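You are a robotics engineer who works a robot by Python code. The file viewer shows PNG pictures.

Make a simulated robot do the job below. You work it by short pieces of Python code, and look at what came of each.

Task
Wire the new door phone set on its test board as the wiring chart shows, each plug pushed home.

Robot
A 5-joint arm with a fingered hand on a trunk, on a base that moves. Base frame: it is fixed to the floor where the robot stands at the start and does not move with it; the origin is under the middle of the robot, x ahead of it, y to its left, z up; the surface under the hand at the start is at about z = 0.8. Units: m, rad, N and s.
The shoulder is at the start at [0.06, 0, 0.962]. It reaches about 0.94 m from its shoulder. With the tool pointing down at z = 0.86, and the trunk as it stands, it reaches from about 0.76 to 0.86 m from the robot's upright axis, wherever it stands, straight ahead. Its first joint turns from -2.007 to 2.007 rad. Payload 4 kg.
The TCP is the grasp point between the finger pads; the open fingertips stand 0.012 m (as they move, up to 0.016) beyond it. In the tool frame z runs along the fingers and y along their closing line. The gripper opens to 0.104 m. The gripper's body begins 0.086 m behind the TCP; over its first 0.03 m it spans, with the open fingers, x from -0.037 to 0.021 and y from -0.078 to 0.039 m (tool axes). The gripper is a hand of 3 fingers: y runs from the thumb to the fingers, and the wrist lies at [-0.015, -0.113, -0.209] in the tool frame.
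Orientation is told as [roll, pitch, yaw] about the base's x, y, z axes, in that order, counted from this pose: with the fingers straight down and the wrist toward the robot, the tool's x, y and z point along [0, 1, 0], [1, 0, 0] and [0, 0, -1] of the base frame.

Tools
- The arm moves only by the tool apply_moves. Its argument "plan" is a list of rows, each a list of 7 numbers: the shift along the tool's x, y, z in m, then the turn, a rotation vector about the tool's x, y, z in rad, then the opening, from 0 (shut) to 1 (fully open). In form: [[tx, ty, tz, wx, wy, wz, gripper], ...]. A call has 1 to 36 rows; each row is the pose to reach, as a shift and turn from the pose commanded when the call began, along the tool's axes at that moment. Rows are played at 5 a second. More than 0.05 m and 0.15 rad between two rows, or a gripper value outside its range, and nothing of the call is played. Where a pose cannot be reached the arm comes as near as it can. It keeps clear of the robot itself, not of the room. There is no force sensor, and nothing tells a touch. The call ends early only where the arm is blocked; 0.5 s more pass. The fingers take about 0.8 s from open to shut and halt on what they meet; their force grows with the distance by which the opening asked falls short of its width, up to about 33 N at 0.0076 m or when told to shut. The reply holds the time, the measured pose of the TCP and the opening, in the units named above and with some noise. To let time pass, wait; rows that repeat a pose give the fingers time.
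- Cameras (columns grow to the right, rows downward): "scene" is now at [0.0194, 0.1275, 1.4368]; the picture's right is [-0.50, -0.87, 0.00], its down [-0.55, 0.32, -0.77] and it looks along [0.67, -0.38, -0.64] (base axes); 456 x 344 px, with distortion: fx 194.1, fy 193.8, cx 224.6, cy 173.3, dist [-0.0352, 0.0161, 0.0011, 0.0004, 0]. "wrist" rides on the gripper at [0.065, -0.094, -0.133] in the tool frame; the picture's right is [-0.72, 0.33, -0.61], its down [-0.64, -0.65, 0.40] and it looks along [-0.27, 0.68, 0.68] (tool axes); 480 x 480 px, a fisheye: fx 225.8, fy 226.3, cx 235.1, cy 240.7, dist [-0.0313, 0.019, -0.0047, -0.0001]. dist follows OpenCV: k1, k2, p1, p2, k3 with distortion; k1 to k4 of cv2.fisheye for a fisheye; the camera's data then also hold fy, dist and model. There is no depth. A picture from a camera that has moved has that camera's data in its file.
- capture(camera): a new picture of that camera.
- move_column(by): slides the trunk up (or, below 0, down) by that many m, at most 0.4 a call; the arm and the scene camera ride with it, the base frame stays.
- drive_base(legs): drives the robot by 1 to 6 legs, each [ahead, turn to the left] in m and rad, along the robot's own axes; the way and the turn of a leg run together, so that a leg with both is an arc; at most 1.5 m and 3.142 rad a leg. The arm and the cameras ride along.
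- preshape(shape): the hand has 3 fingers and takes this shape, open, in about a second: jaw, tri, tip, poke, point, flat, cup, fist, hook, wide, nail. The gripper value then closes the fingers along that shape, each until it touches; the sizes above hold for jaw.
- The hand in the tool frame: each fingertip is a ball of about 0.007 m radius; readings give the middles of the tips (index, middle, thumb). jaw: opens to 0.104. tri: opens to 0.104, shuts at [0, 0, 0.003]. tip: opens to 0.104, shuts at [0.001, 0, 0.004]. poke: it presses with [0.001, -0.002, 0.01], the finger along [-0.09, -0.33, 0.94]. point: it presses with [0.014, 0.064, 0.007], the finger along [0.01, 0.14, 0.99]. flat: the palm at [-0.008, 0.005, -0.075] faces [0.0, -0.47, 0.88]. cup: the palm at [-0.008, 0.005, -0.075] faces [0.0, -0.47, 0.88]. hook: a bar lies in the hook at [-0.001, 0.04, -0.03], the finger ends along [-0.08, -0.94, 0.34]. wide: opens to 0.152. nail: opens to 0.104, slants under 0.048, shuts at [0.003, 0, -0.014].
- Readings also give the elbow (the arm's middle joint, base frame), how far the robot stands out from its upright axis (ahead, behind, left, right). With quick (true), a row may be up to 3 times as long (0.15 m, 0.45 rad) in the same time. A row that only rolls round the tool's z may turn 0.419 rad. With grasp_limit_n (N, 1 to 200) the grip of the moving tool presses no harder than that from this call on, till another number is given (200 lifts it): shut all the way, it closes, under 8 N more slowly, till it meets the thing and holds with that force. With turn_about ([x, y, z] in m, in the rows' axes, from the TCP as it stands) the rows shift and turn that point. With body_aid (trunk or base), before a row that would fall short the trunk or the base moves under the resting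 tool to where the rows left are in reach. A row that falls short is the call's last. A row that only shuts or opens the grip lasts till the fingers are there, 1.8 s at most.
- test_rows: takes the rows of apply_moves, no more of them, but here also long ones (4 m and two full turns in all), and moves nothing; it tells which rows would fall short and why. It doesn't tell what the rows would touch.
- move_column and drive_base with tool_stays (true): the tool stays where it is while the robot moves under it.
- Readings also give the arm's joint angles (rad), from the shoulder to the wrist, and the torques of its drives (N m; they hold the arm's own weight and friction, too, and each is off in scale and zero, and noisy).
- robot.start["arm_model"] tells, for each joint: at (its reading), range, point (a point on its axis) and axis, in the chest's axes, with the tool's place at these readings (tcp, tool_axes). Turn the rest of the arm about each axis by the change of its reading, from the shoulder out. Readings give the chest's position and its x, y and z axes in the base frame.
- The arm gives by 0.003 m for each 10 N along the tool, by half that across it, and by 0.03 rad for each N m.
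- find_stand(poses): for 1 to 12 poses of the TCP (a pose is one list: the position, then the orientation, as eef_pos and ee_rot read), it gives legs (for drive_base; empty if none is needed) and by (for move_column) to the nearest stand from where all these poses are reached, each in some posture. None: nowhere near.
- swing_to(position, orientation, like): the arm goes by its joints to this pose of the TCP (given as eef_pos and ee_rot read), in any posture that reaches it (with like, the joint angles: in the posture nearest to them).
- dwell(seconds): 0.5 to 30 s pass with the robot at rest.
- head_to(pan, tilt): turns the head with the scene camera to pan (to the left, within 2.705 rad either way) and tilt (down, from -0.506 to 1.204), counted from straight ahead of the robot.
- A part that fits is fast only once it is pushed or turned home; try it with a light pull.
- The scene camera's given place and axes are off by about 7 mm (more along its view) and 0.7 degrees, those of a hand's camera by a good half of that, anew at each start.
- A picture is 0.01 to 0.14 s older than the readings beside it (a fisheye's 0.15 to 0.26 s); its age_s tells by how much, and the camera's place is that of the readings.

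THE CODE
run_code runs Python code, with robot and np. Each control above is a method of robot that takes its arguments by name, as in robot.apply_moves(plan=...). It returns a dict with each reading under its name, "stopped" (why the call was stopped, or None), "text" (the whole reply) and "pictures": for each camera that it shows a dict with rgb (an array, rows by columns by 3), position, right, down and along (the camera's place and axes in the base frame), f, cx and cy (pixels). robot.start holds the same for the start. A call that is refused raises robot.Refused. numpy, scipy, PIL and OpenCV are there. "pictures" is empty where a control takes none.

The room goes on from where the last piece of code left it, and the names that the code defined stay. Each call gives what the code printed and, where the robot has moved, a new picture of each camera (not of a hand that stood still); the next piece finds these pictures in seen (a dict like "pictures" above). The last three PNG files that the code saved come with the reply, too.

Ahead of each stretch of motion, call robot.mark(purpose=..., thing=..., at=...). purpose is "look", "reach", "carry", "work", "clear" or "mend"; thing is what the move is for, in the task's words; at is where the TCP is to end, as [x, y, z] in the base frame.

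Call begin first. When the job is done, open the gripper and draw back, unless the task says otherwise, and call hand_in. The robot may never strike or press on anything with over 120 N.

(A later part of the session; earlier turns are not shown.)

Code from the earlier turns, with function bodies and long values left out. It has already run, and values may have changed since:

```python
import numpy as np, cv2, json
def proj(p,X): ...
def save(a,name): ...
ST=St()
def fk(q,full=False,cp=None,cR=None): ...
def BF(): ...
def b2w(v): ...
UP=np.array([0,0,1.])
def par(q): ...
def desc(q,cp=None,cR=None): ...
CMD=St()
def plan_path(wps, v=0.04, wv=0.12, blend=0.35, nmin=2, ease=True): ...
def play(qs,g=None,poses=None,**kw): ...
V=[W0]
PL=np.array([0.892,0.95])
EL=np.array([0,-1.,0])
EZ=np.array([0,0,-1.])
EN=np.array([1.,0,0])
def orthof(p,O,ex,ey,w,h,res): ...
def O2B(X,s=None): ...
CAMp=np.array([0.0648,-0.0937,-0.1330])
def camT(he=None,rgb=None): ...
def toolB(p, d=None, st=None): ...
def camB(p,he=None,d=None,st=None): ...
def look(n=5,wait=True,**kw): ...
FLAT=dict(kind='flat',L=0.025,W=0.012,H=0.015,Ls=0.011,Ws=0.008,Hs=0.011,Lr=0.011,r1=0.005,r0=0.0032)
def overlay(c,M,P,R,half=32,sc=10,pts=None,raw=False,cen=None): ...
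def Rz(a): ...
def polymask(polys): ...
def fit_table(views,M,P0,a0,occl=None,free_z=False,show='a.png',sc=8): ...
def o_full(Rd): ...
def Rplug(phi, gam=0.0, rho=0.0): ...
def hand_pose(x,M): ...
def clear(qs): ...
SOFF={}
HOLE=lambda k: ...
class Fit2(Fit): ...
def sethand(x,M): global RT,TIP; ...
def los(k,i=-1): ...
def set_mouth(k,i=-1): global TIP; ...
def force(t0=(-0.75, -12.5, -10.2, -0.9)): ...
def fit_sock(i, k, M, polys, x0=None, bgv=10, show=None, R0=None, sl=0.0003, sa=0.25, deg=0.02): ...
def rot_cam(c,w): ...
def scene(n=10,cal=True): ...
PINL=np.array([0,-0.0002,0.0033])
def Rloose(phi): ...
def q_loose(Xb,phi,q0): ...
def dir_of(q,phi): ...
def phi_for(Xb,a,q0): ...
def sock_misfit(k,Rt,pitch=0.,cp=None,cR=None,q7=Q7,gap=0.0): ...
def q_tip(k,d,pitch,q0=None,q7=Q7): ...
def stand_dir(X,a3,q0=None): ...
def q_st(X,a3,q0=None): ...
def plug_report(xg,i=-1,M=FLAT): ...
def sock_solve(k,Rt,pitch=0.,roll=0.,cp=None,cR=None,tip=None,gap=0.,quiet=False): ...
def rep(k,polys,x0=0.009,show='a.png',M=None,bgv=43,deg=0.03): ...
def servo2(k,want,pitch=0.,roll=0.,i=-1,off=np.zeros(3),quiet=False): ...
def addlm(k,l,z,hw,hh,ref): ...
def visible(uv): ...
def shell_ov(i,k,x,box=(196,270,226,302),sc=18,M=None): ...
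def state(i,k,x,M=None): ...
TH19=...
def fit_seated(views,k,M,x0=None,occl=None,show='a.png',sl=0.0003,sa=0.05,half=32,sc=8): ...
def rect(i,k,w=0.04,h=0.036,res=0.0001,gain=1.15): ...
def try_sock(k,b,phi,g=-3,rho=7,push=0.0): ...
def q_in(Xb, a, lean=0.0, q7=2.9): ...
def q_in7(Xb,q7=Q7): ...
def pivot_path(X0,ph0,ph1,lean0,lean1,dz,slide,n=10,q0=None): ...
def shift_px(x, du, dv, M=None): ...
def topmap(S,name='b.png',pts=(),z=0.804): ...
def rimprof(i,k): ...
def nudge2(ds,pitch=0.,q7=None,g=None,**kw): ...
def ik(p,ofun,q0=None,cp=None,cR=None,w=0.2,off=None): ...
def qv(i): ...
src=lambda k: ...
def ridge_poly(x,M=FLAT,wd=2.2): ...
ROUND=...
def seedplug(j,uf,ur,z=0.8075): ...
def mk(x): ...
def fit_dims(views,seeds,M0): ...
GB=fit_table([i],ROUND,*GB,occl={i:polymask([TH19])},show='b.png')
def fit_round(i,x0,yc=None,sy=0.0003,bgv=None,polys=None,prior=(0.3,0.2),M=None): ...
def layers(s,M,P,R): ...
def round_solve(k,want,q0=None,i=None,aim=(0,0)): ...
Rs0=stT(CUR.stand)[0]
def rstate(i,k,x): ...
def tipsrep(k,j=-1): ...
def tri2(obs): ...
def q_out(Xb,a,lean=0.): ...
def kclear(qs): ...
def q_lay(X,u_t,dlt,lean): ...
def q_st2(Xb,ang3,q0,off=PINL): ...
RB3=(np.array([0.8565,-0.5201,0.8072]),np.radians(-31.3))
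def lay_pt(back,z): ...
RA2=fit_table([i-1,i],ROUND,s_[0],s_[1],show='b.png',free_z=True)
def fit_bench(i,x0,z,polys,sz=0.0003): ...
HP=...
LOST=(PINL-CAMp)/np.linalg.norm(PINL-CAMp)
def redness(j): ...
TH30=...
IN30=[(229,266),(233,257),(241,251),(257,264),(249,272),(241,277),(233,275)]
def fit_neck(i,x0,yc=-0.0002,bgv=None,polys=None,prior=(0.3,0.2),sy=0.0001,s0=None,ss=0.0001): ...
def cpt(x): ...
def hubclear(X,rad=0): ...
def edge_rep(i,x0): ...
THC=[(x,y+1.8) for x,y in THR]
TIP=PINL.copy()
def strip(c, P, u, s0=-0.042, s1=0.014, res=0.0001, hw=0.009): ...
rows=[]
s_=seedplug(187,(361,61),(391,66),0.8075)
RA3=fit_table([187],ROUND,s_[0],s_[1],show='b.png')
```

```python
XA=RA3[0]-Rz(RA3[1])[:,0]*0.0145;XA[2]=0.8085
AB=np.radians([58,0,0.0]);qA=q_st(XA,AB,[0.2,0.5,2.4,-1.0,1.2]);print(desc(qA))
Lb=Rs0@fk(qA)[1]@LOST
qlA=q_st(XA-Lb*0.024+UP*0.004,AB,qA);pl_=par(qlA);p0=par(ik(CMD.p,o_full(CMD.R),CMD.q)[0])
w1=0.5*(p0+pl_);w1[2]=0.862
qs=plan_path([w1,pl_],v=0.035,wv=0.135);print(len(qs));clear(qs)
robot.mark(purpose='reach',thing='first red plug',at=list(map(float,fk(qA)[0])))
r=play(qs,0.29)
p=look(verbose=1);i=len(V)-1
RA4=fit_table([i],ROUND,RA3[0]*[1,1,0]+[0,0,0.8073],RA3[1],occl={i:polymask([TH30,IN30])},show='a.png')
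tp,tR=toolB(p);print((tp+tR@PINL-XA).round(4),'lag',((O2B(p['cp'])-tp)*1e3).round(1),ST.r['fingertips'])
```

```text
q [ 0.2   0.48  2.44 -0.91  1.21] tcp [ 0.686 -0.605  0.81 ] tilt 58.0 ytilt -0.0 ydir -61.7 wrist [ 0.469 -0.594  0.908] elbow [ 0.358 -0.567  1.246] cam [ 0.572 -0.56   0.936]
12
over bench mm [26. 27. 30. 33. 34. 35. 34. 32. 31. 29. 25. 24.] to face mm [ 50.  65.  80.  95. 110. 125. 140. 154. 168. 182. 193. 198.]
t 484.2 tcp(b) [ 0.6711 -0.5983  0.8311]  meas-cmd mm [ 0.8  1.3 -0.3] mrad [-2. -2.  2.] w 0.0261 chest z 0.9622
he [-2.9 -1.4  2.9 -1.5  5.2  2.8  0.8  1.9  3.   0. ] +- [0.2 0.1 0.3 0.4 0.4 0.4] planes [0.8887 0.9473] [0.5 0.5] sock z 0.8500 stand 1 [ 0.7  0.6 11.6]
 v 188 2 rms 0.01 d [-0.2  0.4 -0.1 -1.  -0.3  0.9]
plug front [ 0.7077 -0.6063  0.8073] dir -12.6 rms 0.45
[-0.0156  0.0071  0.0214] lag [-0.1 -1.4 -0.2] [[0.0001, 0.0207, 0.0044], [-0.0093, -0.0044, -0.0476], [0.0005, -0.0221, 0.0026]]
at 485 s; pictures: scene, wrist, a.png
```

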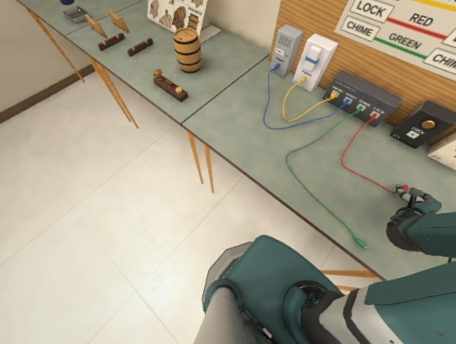

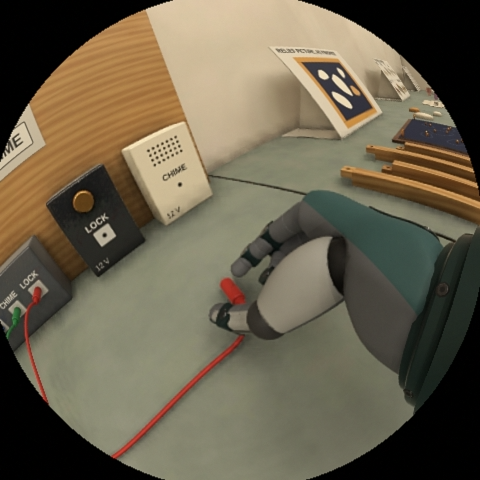

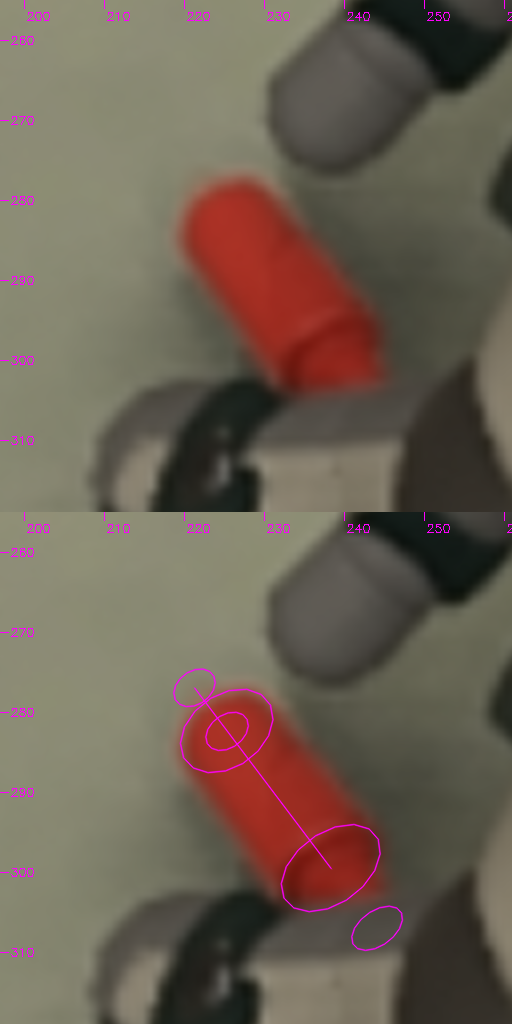

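```python
XA=RA4[0]-Rz(RA4[1])[:,0]*0.0142+np.array([0,-0.0009,0]);XA[2]=0.8078
qg=q_st(XA,AB,qA)
wm=par(qg);wm[:3]+=b2w(np.array([-0.001,0.0,0.018]))
qs=plan_path([wm,par(qg)],v=0.013,wv=0.1);print(len(qs));clear(qs)
r=play(qs+[qg],[0.3]*(len(qs)-1)+[0.3,0.0],grasp_limit_n=9)
p=look(verbose=0,wait=True);i=len(V)-1
tp,tR=toolB(p);t=p['tips'];print((tp+tR@PINL).round(4),XA.round(4),ST.r['fingertips'],ST.r['joint torques'])
xb=fit_bench(i,np.r_[0,-0.001,0.0045,AB[0],-0.15],0.8076,[THC]);plug_report(xb,M=ROUND)
save(overlay(camT(rgb=p['rgb']*1.5),*hand_pose(xb,ROUND),raw=True),'a.png')
```

```text
5
over bench mm [23. 20. 12.  5.  2.] to face mm [194. 186. 183. 182. 182.]
t 486.6 tcp(b) [ 0.6863 -0.6052  0.8115]  meas-cmd mm [0.1 0.9 2. ] mrad [-0. -3.  1.] w 0.0077 chest z 0.9623
[ 0.6939 -0.6034  0.8078] [ 0.6939 -0.6041  0.8078] [[0.0013, 0.009, 0.0037], [-0.0091, -0.004, -0.0496], [0.0014, -0.0132, 0.003]] [-0.87, -7.69, -0.24, -3.94, 0.17, -0.58, -0.02]
v 189 grip mm [ 1.6 -2.6  6.1] phi 58.1 gam -12.6 rms 0.32 tip px [202.32 283.04] pinch in plug [-17.6  -3.1   0.1]
plug front [ 0.7099 -0.5956  0.8076] dir 16.2 pitch -0.0 roll -0.2 pinch [ 0.6939 -0.6034  0.8078] pinch in plug [-17.6  -3.1   0.1]
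at 487 s; pictures: scene, wrist, a.png
```

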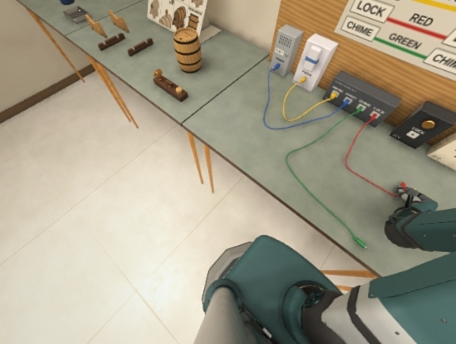

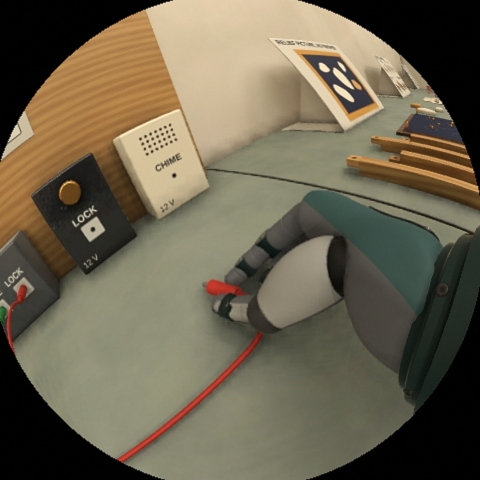

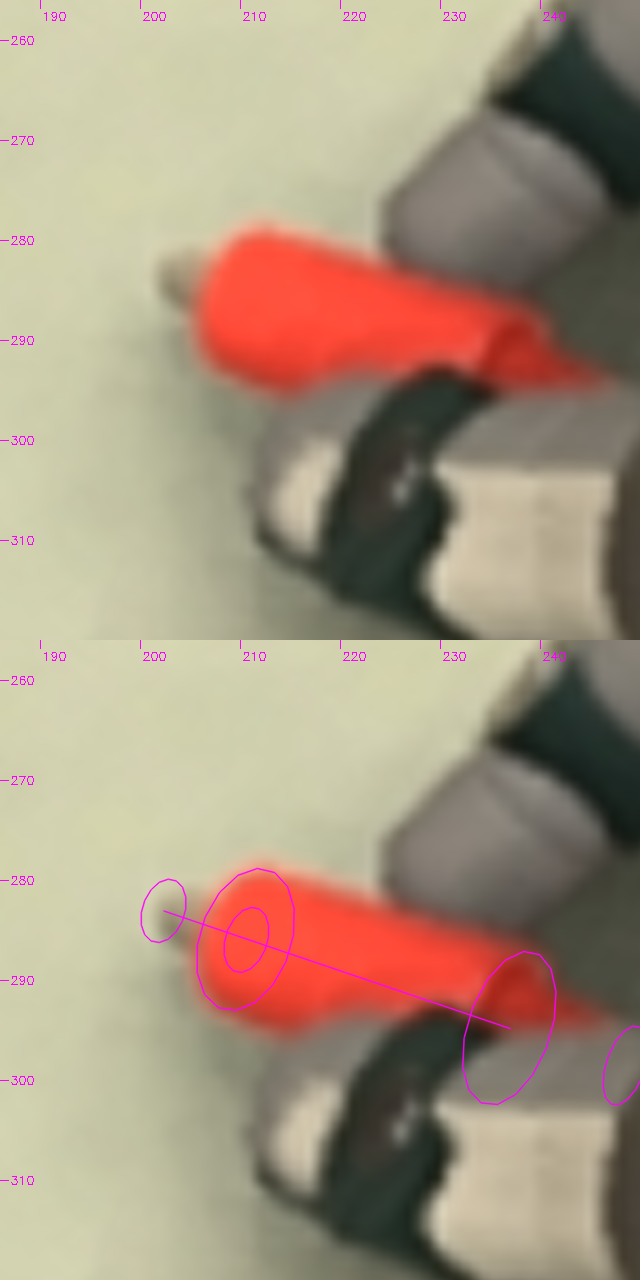

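```python
def face_view(j,lc,w=0.17,res=0.00014,zc=0.915,h=0.07,gain=1.5):
    im=orthof(camB(V[j]),np.array([PL[0],lc,zc]),EL,EZ,w,h,res)[0];im=np.ascontiguousarray(np.clip(im*gain,0,255).astype(np.uint8));H_,W_=im.shape[:2]
    for z in np.arange(0.89,0.951,0.01): y=int(H_/2-(z-zc)/res);cv2.putText(im,'%.2f'%z,(2,y+4),0,0.45,(0,255,255),1);cv2.line(im,(40,y),(60,y),(0,255,255),1)
    for l in np.arange(-0.74,-0.40,0.01):
        x=int(W_/2-(l-lc)/res)
        if 20<x<W_: cv2.putText(im,'%.2f'%l,(x-20,H_-8),0,0.4,(0,255,255),1);cv2.line(im,(x,H_-60),(x,H_-20),(0,255,255),1)
    cv2.putText(im,'%d cam %s'%(j,camB(V[j])['position'].round(2)),(80,16),0,0.5,(0,255,255),1);return im
save(np.vstack([face_view(187,-0.555),face_view(189,-0.555,gain=1.2)]),'a.png')
```

```text
at 487 s; pictures: a.png
```

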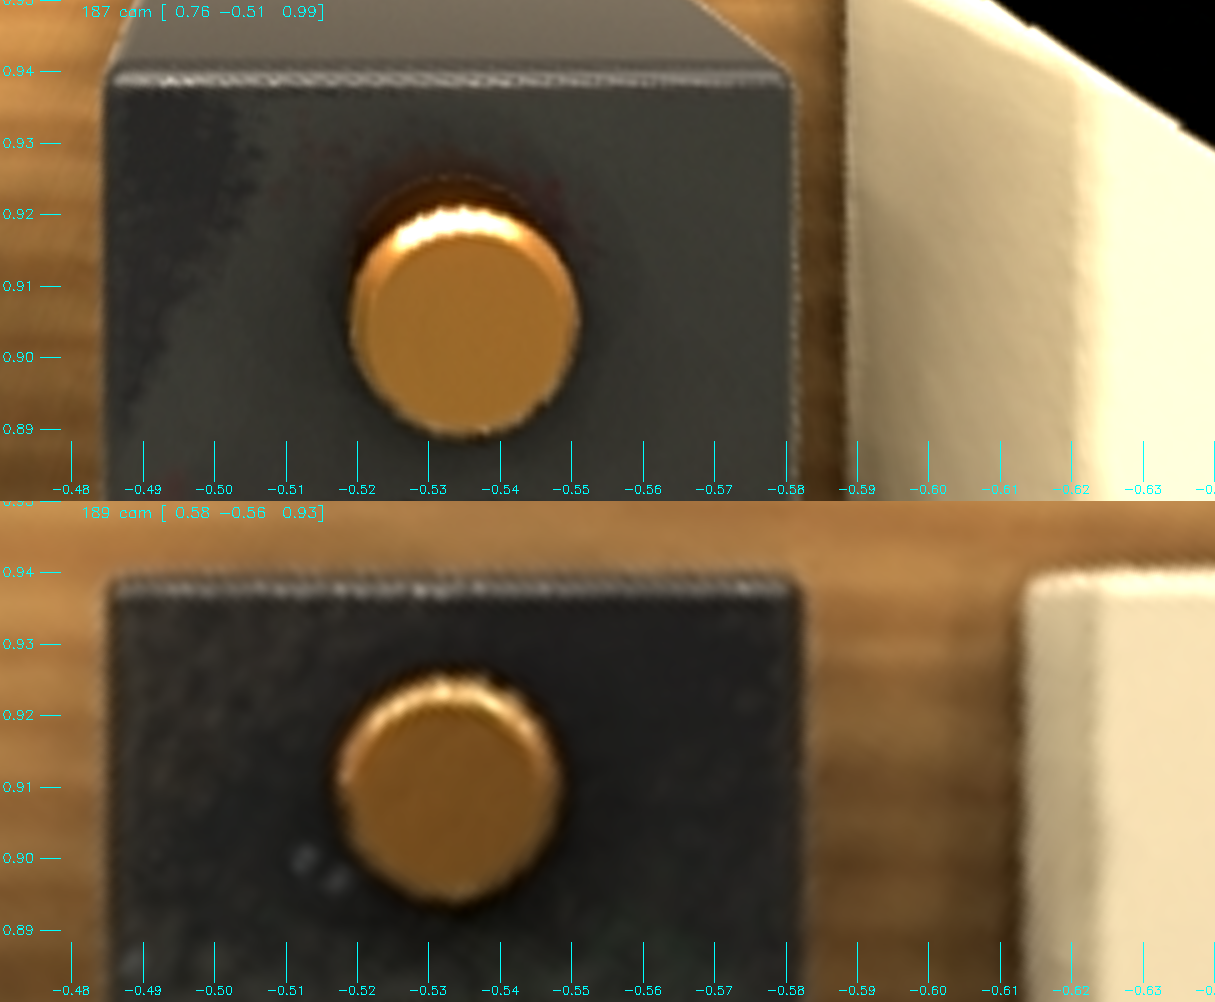

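```python
import inspect
import linecache
print(xb, len(V), ROUND, PINL, THC)
save(np.vstack([face_view(187,-0.555),face_view(189,-0.555,gain=1.2)]),'a.png')
save(V[189]['rgb'],'b.png')
```

```text
[ 0.00157766 -0.0026108   0.00608765  1.01385947 -0.21993247  0.        ] 190 {'kind': 'round', 'L': 0.0262, 'W': 0.012, 'H': 0.012, 'Ls': 0.0093, 'Ws': 0.0055, 'Hs': 0.0055, 'Lr': 0.0102, 'r1': 0.0042, 'r0': 0.003, 'rb': 0.0008, 'rs': 0.0022} [ 0.     -0.0002  0.0033] [(210.5, 304.8), (212, 298.8), (214, 294.3), (218, 290.8), (224, 289.5), (230, 288.3), (237, 291.3), (262, 291.3), (262, 346.8), (205, 346.8), (205, 313.8)]
at 487 s; pictures: a.png, b.png
```

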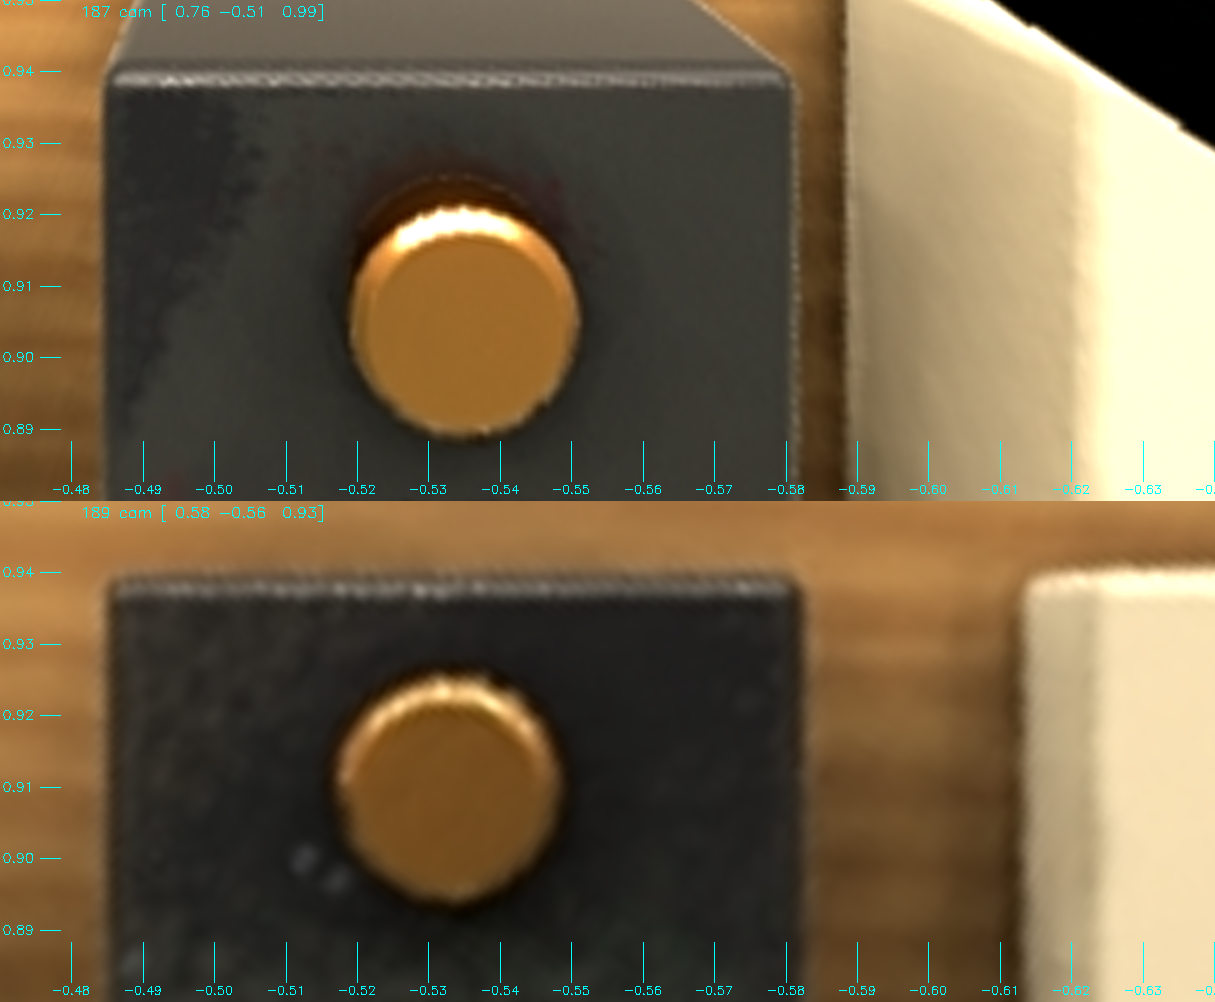

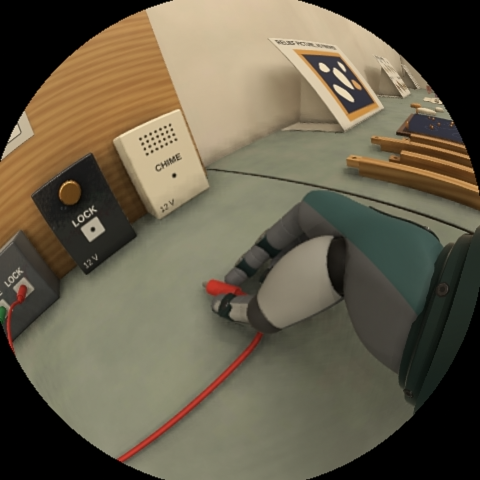

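```python
xg=xb.copy();xg[:3]+=Rplug(xb[3])[:,2]*0.0012;CP=cpt(xg);sethand(xg,ROUND);print(CP)
AE=np.radians([58,0,12])
def boxclear(X,box,rad=0):
    # box: n0, l0(right), l1(left), ztop
    X=np.atleast_2d(X);dn=np.maximum(box[0]-X[:,0],0);dz=np.maximum(X[:,2]-box[3],0);dl=np.maximum(np.maximum(box[1]-X[:,1],X[:,1]-box[2]),0);return np.sqrt(dn**2+dz**2+dl**2)-rad
LOCKB=(0.8887,-0.582,-0.485,0.940);CHIMEB=(0.8887,-0.725,-0.622,0.940)
def geo(q,x):
    P,R=fk(q);_,Pt,Rt=hand_pose(x,ROUND);t=V[-1]['tips']
    for nm,v in (('tip',Pt+Rt[:,0]*0.0093),('front',Pt),('pinch',cpt(x)),('back',Pt-Rt[:,0]*0.0262),('boot',Pt-Rt[:,0]*0.0364),('index',t[0]),('middle',t[1]),('thumb',t[2])): print(' ',nm,O2B(P+R@v).round(4))
for XE in (np.array([0.8915,-0.385,0.919]),np.array([0.893,-0.4885,0.949]),np.array([0.8915,-0.55,0.949])):
    qE=q_st2(XE,AE,qg,off=CP);print(desc(qE));geo(qE,xg)
print(HP.shape, (HP*1e3).round(0))
```

```text
[ 0.0012565  -0.00317743  0.00330168]
q [-0.16  0.61  1.75 -0.5   1.05] tcp [ 0.889 -0.392  0.92 ] tilt 58.0 ytilt 12.0 ydir -37.6 wrist [ 0.672 -0.459  0.993] elbow [ 0.398 -0.494  1.218] cam [ 0.748 -0.382  1.024]
  tip [ 0.9119 -0.3675  0.9202]
  front [ 0.9048 -0.3735  0.9198]
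  pinch [ 0.8915 -0.385   0.919 ]
  back [ 0.885  -0.3906  0.9186]
  boot [ 0.8773 -0.3972  0.9182]
  index [ 0.9013 -0.3919  0.9214]
  middle [ 0.8574 -0.4223  0.9377]
  thumb [ 0.8835 -0.3792  0.9172]
q [-0.02  0.53  1.78 -0.45  1.05] tcp [ 0.889 -0.496  0.95 ] tilt 58.0 ytilt 12.0 ydir -45.9 wrist [ 0.664 -0.531  1.023] elbow [ 0.378 -0.526  1.236] cam [ 0.75  -0.466  1.054]
  tip [ 0.9157 -0.4741  0.9502]
  front [ 0.9078 -0.4791  0.9498]
  pinch [ 0.893  -0.4885  0.949 ]
  back [ 0.8857 -0.4931  0.9486]
  boot [ 0.8771 -0.4986  0.9482]
  index [ 0.9017 -0.4967  0.9514]
  middle [ 0.8539 -0.5206  0.9677]
  thumb [ 0.8859 -0.4816  0.9472]
q [ 0.07  0.53  1.79 -0.46  1.05] tcp [ 0.886 -0.557  0.95 ] tilt 58.0 ytilt 12.0 ydir -50.8 wrist [ 0.659 -0.573  1.023] elbow [ 0.375 -0.544  1.237] cam [ 0.751 -0.515  1.054]
  tip [ 0.9153 -0.5376  0.9502]
  front [ 0.9071 -0.5419  0.9498]
  pinch [ 0.8915 -0.55    0.949 ]
  back [ 0.8839 -0.554   0.9486]
  boot [ 0.8748 -0.5587  0.9482]
  index [ 0.8994 -0.5589  0.9514]
  middle [ 0.8498 -0.5786  0.9677]
  thumb [ 0.885  -0.5425  0.9472]
(14, 3) [[   0.   17.    4.]
 [   0.   10.   11.]
 [   0.  -22.    3.]
 [ -19.   30.  -30.]
 [ -11.   41.  -40.]
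 [ -28.   39.  -80.]
 [  24.   39.  -80.]
 [ -28.   30. -116.]
 [  21.   30. -116.]
 [ -37.  -45.  -86.]
 [  24.   25.  -45.]
 [   0.   25.    4.]
 [   0.  -26.    3.]
 [   2.   32.   -9.]]
at 487 s; pictures: none, as the robot has not moved
```

```python
for j in range(176,184):
    p_=V[j];tp,tR=toolB(p_);t=p_['tips']
    print(j,'PINL',(tp+tR@PINL).round(4),'index',(tp+tR@t[0]).round(4),'thumb',(tp+tR@t[2]).round(4),'lag',((O2B(p_['cp'],p_['stand'])-tp)*1e3).round(1),'gap %.1f'%(np.linalg.norm(t[0]-t[2])*1e3), (t[0]*1e3).round(1),(t[2]*1e3).round(1))
print(V[189]['tips'])
print(HOLE('hL'),HOLE('hC'))
save(np.hstack([V[178]['rgb'],V[179]['rgb']]),'a.png')
```

```text
176 PINL [ 0.8638 -0.3778  0.8088] index [ 0.8761 -0.3858  0.8083] thumb [ 0.8512 -0.3681  0.8101] lag [ 0.6 -0.3 -1. ] gap 30.5 [ 0.5 14.3  4.9] [  0.8 -16.1   2.2]
177 PINL [ 0.8637 -0.3778  0.8081] index [ 0.871  -0.3845  0.8092] thumb [ 0.8527 -0.3693  0.8099] lag [ 0.7 -0.3 -0.3] gap 23.8 [0.7 9.7 2.2] [  1.3 -14.1   2. ]
178 PINL [ 0.8922 -0.3866  0.9192] index [ 0.9011 -0.3913  0.9217] thumb [ 0.8808 -0.3786  0.9181] lag [ 1.  -0.1 -0.4] gap 24.2 [ 1.2 10.   4.4] [  1.3 -14.1   2. ]
179 PINL [ 0.8933 -0.3858  0.9157] index [ 0.9024 -0.3916  0.9186] thumb [ 0.8819 -0.3775  0.9143] lag [ 0.2 -1.  -4. ] gap 25.2 [ 0.9 10.9  3.7] [  1.2 -14.3   2.3]
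180 PINL [ 0.888  -0.3869  0.9218] index [ 0.8965 -0.3922  0.9245] thumb [ 0.8766 -0.3793  0.9197] lag [1.2 0.1 1. ] gap 24.2 [ 1.  10.1  3.7] [  0.3 -14.    2.2]
181 PINL [ 0.852  -0.3909  0.8488] index [ 0.8526 -0.3959  0.8397] thumb [ 0.8513 -0.3873  0.8612] lag [-0.  -0.6 -0.2] gap 23.2 [ 1.  10.1  3.7] [  1.1 -13.    1.5]
182 PINL [ 0.8607 -0.391   0.8494] index [ 0.8614 -0.396   0.8404] thumb [ 0.8599 -0.3874  0.8619] lag [ 0.1 -0.7 -0.9] gap 23.2 [ 1.  10.1  3.7] [  1.1 -13.    1.5]
183 PINL [ 0.8624 -0.3918  0.8474] index [ 0.8631 -0.3966  0.8383] thumb [ 0.8618 -0.3881  0.8598] lag [ 1.5 -0.5  0.5] gap 23.2 [ 1.  10.1  3.7] [  1.1 -13.    1.5]
[[ 0.0013  0.009   0.0037]
 [-0.0091 -0.004  -0.0496]
 [ 0.0014 -0.0132  0.003 ]]
[ 0.88877341 -0.39225152  0.85011681] [ 0.88877341 -0.33626277  0.85033634]
at 487 s; pictures: a.png
```

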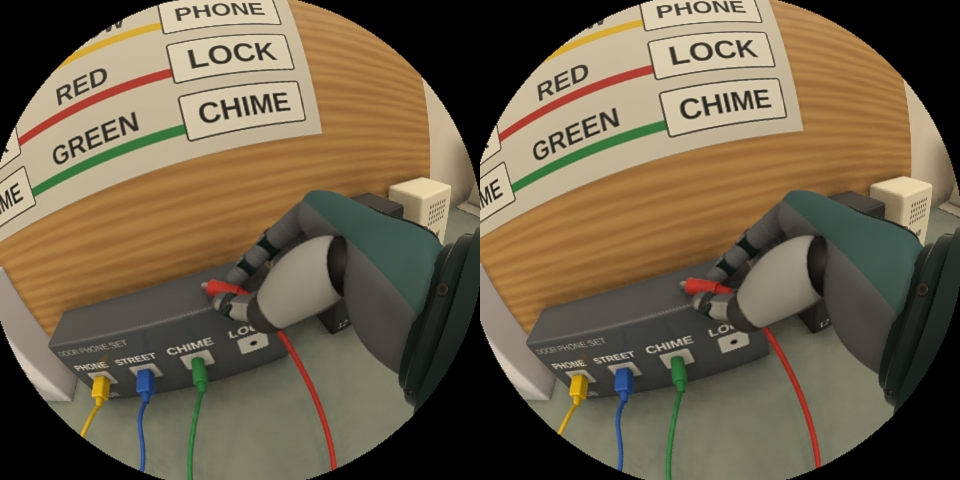

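```python
XE=np.array([0.8910,-0.398,0.919]);qE=q_st2(XE,AE,qg,off=CP);print(desc(qE));geo(qE,xg)
p0=par(ik(CMD.p,o_full(CMD.R),CMD.q)[0]);pe=par(qE)
w1=p0.copy();w1[:3]+=b2w(np.array([0.004,0.006,0.035]))
w2=pe.copy();w2[:3]+=b2w(np.array([-0.05,-0.03,0.008]))
w3=pe.copy();w3[:3]+=b2w(np.array([-0.003,-0.001,0.007]))
qs=plan_path([w1,w2,w3,pe],v=0.026,wv=0.12,blend=0.3);print(len(qs));clear(qs);kclear(qs)
HUBB=(0.8887,-0.427,-0.19,0.910)
for q in qs:
    P,R=fk(q);_,Pt,Rt=hand_pose(xg,ROUND);t=V[-1]['tips'];X=O2B(P+HP@R.T);C=O2B(P+R@CAMp)
    print(O2B(P).round(3),'tip %.0f front %.0f index %.0f thumb %.0f hand %.0f lock %.0f chime %.0f cam %.0f'%tuple(1e3*v for v in(hubclear(O2B(P+R@TIP),0.003)[0],hubclear(O2B(P+R@Pt),0.006)[0],hubclear(O2B(P+R@t[0]),0.007)[0],hubclear(O2B(P+R@t[2]),0.008)[0],hubclear(O2B(P+HP[3:11]@R.T)).min(),boxclear(X,LOCKB).min(),boxclear(X,CHIMEB).min(),0.947-C[0]-0.025)))
```

```text
q [-0.14  0.61  1.76 -0.5   1.05] tcp [ 0.888 -0.405  0.92 ] tilt 58.0 ytilt 12.0 ydir -38.7 wrist [ 0.67  -0.468  0.993] elbow [ 0.396 -0.499  1.22 ] cam [ 0.747 -0.393  1.024]
  tip [ 0.9117 -0.3809  0.9202]
  front [ 0.9045 -0.3868  0.9198]
  pinch [ 0.891 -0.398  0.919]
  back [ 0.8844 -0.4035  0.9186]
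  boot [ 0.8765 -0.41    0.9182]
  index [ 0.9006 -0.4051  0.9214]
  middle [ 0.8562 -0.4347  0.9377]
  thumb [ 0.8831 -0.3921  0.9172]
15
over bench mm [ 14.  34.  46.  56.  65.  73.  82.  91.  99. 106. 113. 119. 119. 118.
 111.] to face mm [181. 174. 159. 144. 128. 112.  97.  81.  66.  50.  34.  16.  -4. -20.
 -24.]
to knob mm [206. 190. 169. 147. 126. 107.  90.  75.  64.  58.  56.  56.  54.  50.
  46.]
[ 0.693 -0.604  0.821] tip 233 front 238 index 255 thumb 250 hand 295 lock 185 chime 181 cam 343
[ 0.699 -0.595  0.842] tip 222 front 228 index 245 thumb 240 hand 284 lock 177 chime 174 cam 338
[ 0.713 -0.579  0.853] tip 201 front 206 index 223 thumb 220 hand 262 lock 160 chime 161 cam 327
[ 0.728 -0.563  0.863] tip 178 front 184 index 201 thumb 198 hand 239 lock 144 chime 149 cam 315
[ 0.743 -0.546  0.872] tip 156 front 162 index 178 thumb 177 hand 216 lock 128 chime 140 cam 303
[ 0.758 -0.528  0.88 ] tip 133 front 139 index 155 thumb 155 hand 193 lock 112 chime 133 cam 291
[ 0.773 -0.511  0.889] tip 111 front 117 index 132 thumb 134 hand 171 lock 97 chime 130 cam 279
[ 0.788 -0.494  0.898] tip 89 front 95 index 110 thumb 113 hand 149 lock 81 chime 125 cam 267
[ 0.803 -0.477  0.906] tip 68 front 74 index 87 thumb 93 hand 130 lock 66 chime 124 cam 254
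[ 0.818 -0.46   0.914] tip 48 front 54 index 65 thumb 73 hand 109 lock 51 chime 127 cam 241
[ 0.834 -0.444  0.922] tip 32 front 37 index 44 thumb 56 hand 86 lock 40 chime 125 cam 227
[ 0.851 -0.428  0.928] tip 21 front 24 index 27 thumb 40 hand 65 lock 35 chime 127 cam 212
[ 0.871 -0.414  0.928] tip 15 front 12 index 13 thumb 21 hand 44 lock 22 chime 130 cam 192
[ 0.887 -0.405  0.927] tip 13 front 10 index 11 thumb 9 hand 33 lock 27 chime 131 cam 176
[ 0.891 -0.403  0.92 ] tip 7 front 4 index 4 thumb 1 hand 27 lock 22 chime 129 cam 172
at 487 s; pictures: none, as the robot has not moved
```

```python
robot.mark(purpose='work',thing='red plug for the LOCK unit: centre it in the pinch on the hub\'s top edge',at=list(map(float,fk(qE)[0])))
r=play(qs,0.0)
p=look(verbose=1);i=len(V)-1;print(ST.r['fingertips'],ST.r['joint torques']);TE=np.array(ST.r['joint torques'])[[0,1,3,5]]
x_=edge_rep(i,xg)
save(overlay(camT(rgb=p['rgb']*1.3),*hand_pose(x_,ROUND),raw=True,half=36,sc=9),'a.png')
```

```text
t 490.6 tcp(b) [ 0.8859 -0.4048  0.9215]  meas-cmd mm [-2.2  0.4  1.2] mrad [ 1.  3. -1.] w 0.0102 chest z 0.9622
he [-2.9 -1.4  2.9 -1.5  5.2  2.7  0.8  1.9  3.   0. ] +- [0.2 0.1 0.3 0.4 0.4 0.4] planes [0.8888 0.9473] [0.5 0.5] sock z 0.8500 stand 1 [ 0.7  0.6 11.5]
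 v 190 7 rms 0.06 d [-1.3 -0.8  0.4 -1.2 -0.2 -0.5]
[[0.0016, 0.0102, 0.0045], [-0.0091, -0.0036, -0.0546], [0.0014, -0.0132, 0.003]] [-0.92, -11.39, -0.11, -10.41, 0.09, -1.15, 0.13]
v 190 grip mm [ 1.1 -1.5  7.4] phi 58.2 gam -8.8 rms 0.32 tip px [201.48 284.18] pinch in plug [-18.8  -1.9   1.2]
plug front [ 0.9025 -0.3865  0.9187] dir 43.2 pitch 1.6 roll -11.8 pinch [ 0.8899 -0.4006  0.9197] pinch in plug [-18.8  -1.9   1.2]
axis at pinch [ 0.8888 -0.3994  0.9182] index [ 0.8989 -0.4053  0.9226] thumb [ 0.8799 -0.3922  0.9183] offset 2.2 lag [ 3.2  0.1 -1.1]
at 491 s; pictures: scene, wrist, a.png
```

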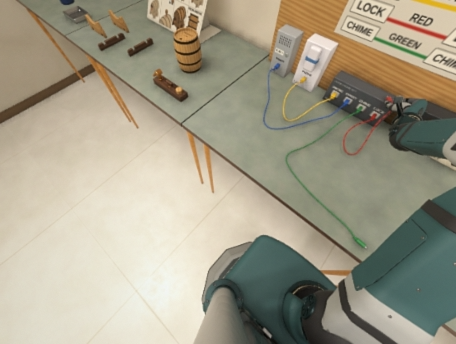

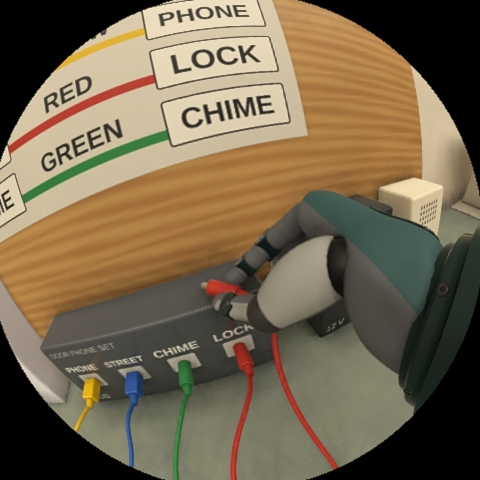

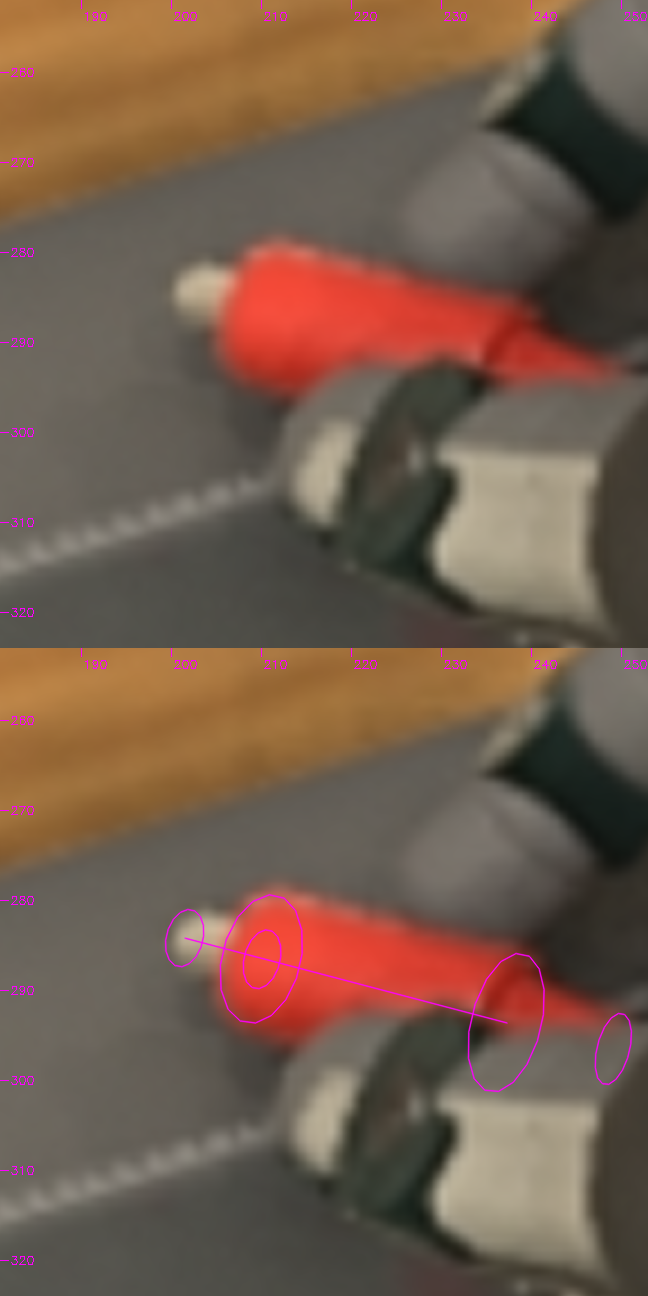

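```python
qs=[q_st2(XE+np.array([dn,0,dz]),np.radians([ph,0,12]),qE,off=CP) for dn,dz,ph in ((0.0016,-0.002,58),(0.0013,-0.0047,56),(0.0012,-0.0064,55),(0.0012,-0.0072,58))]
r=play(qs,0.0,grasp_limit_n=2.5)
p=look(verbose=0);i=len(V)-1;print(ST.r['fingertips'],ST.r['joint torques'],force(TE))
xg=edge_rep(i,x_)
save(np.hstack([overlay(camT(rgb=V[j]['rgb']*1.5),*hand_pose(x,ROUND),raw=True,half=32,sc=10,cen=(222,288)) for j,x in((i-1,x_),(i,xg))]),'a.png')
```

```text
t 492.4 tcp(b) [ 0.8888 -0.4063  0.9156]  meas-cmd mm [-0.6 -1.   2.5] mrad [-1. -2.  0.] w 0.0109 chest z 0.9616
[[0.0016, 0.0102, 0.0045], [-0.0089, -0.0043, -0.0529], [0.0017, -0.0151, 0.0028]] [-0.84, -8.17, 0.6, -5.79, 0.14, 0.39, -0.2] [-8.8 -1.6 -4. ]
v 191 grip mm [ 3.7 -2.5  4.4] phi 59.7 gam -6.1 rms 0.33 tip px [200.03 283.85] pinch in plug [-17.6  -2.6  -2.6]
plug front [ 0.9033 -0.3855  0.9175] dir 45.6 pitch -0.3 roll -12.3 pinch [ 0.8932 -0.4002  0.9156] pinch in plug [-17.6  -2.6  -2.6]
axis at pinch [ 0.891  -0.3981  0.9176] index [ 0.9022 -0.4049  0.9185] thumb [ 0.8817 -0.3906  0.9141] offset -1.4 lag [ 1.  -0.2 -4.2]
at 493 s; pictures: scene, wrist, a.png
```

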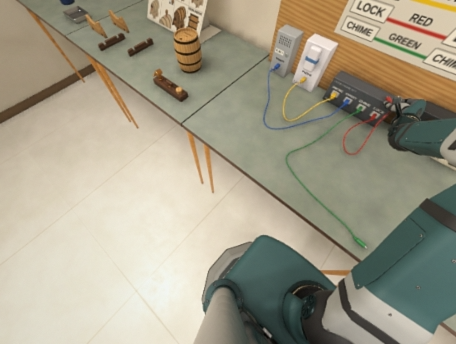

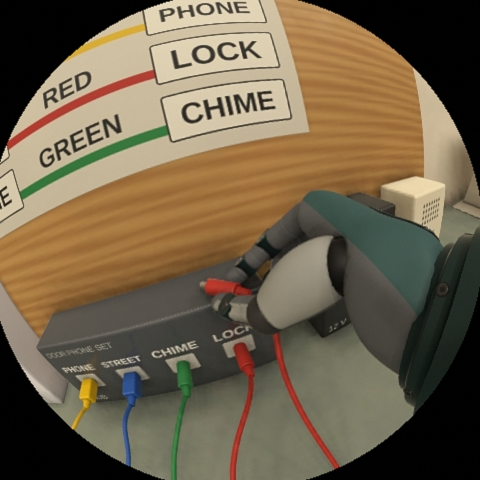

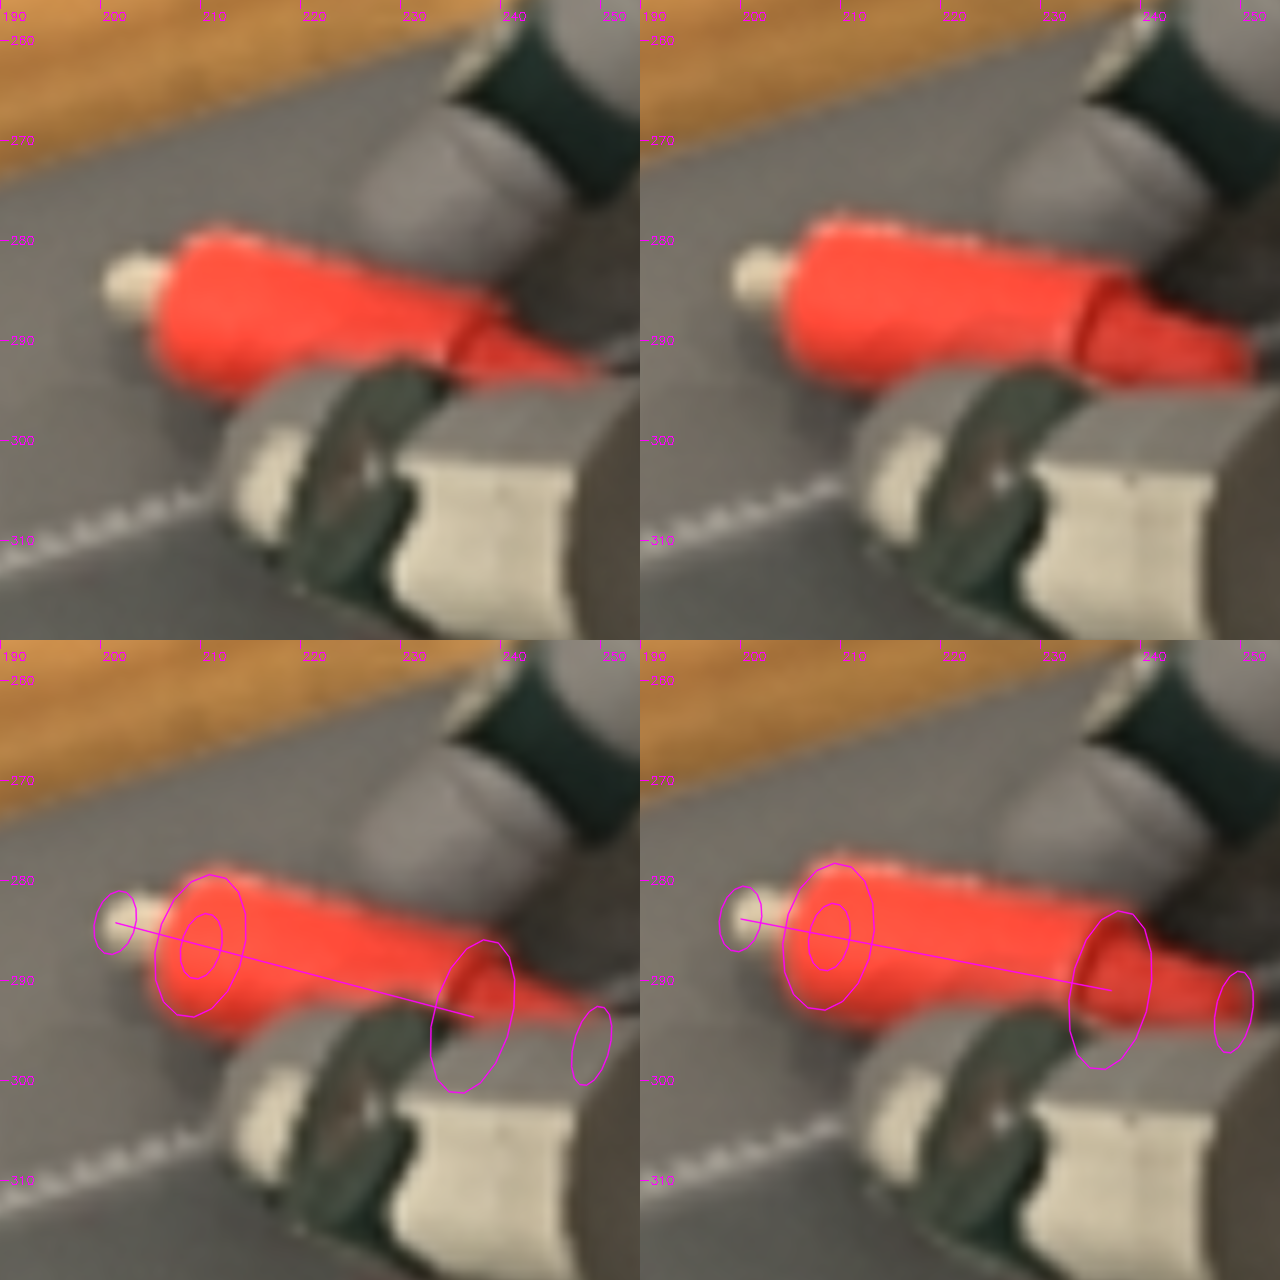

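```python
qs=[q_st2(XE+np.array([dn,0,dz]),AE,qE,off=CP) for dn,dz in ((0.0012,-0.0067),(0.0012,-0.0057),(0.0012,-0.004),(0.0006,0.0),(-0.004,0.004))]
r=play(qs,0.0,grasp_limit_n=14)
p=look(verbose=0);i=len(V)-1;print(ST.r['fingertips'],ST.r['joint torques'])
x_=edge_rep(i,xg)
save(np.hstack([overlay(camT(rgb=V[j]['rgb']*1.5),*hand_pose(x,ROUND),raw=True,half=32,sc=10,cen=(222,288)) for j,x in((i-1,xg),(i,x_))]),'a.png')
print(SOFF)
```

```text
t 494.3 tcp(b) [ 0.8836 -0.4038  0.9237]  meas-cmd mm [-0.7  1.4 -0.6] mrad [-5.  3.  3.] w 0.0069 chest z 0.9613
[[0.0007, 0.0088, 0.0035], [-0.0091, -0.0013, -0.0586], [0.0006, -0.0135, 0.0029]] [-0.95, -11.15, 0.22, -10.33, 0.09, -1.13, 0.14]
v 192 grip mm [ 3.5 -2.4  5.5] phi 62.8 gam -2.0 rms 0.39 tip px [199.26 286.84] pinch in plug [-18.5  -2.3  -2.1]
plug front [ 0.8988 -0.3836  0.9229] dir 49.1 pitch -4.5 roll -12.1 pinch [ 0.8886 -0.3994  0.9227] pinch in plug [-18.5  -2.3  -2.1]
axis at pinch [ 0.8867 -0.3975  0.9243] index [ 0.8958 -0.4043  0.9251] thumb [ 0.8782 -0.3913  0.9207] offset -1.5 lag [ 0.4 -1.1 -0.2]
{'street': array([ 0.00000000e+00,  4.33862057e-04, -3.53857043e-05]), 'phone': array([ 0.00000000e+00,  1.21254897e-04, -2.14871313e-06]), 'hP': array([0.        , 0.000261  , 0.00052385]), 'hS': array([0.00000000e+00, 6.78445264e-05, 2.34491498e-04]), 'hC': array([ 0.        ,  0.00050162, -0.0002595 ]), 'hL': array([ 0.        ,  0.00035185, -0.00067376]), 'lock': array([0.        , 0.00027845, 0.00022025]), 'chime': array([ 0.        ,  0.00039419, -0.01189283])}
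at 495 s; pictures: scene, wrist, a.png
```

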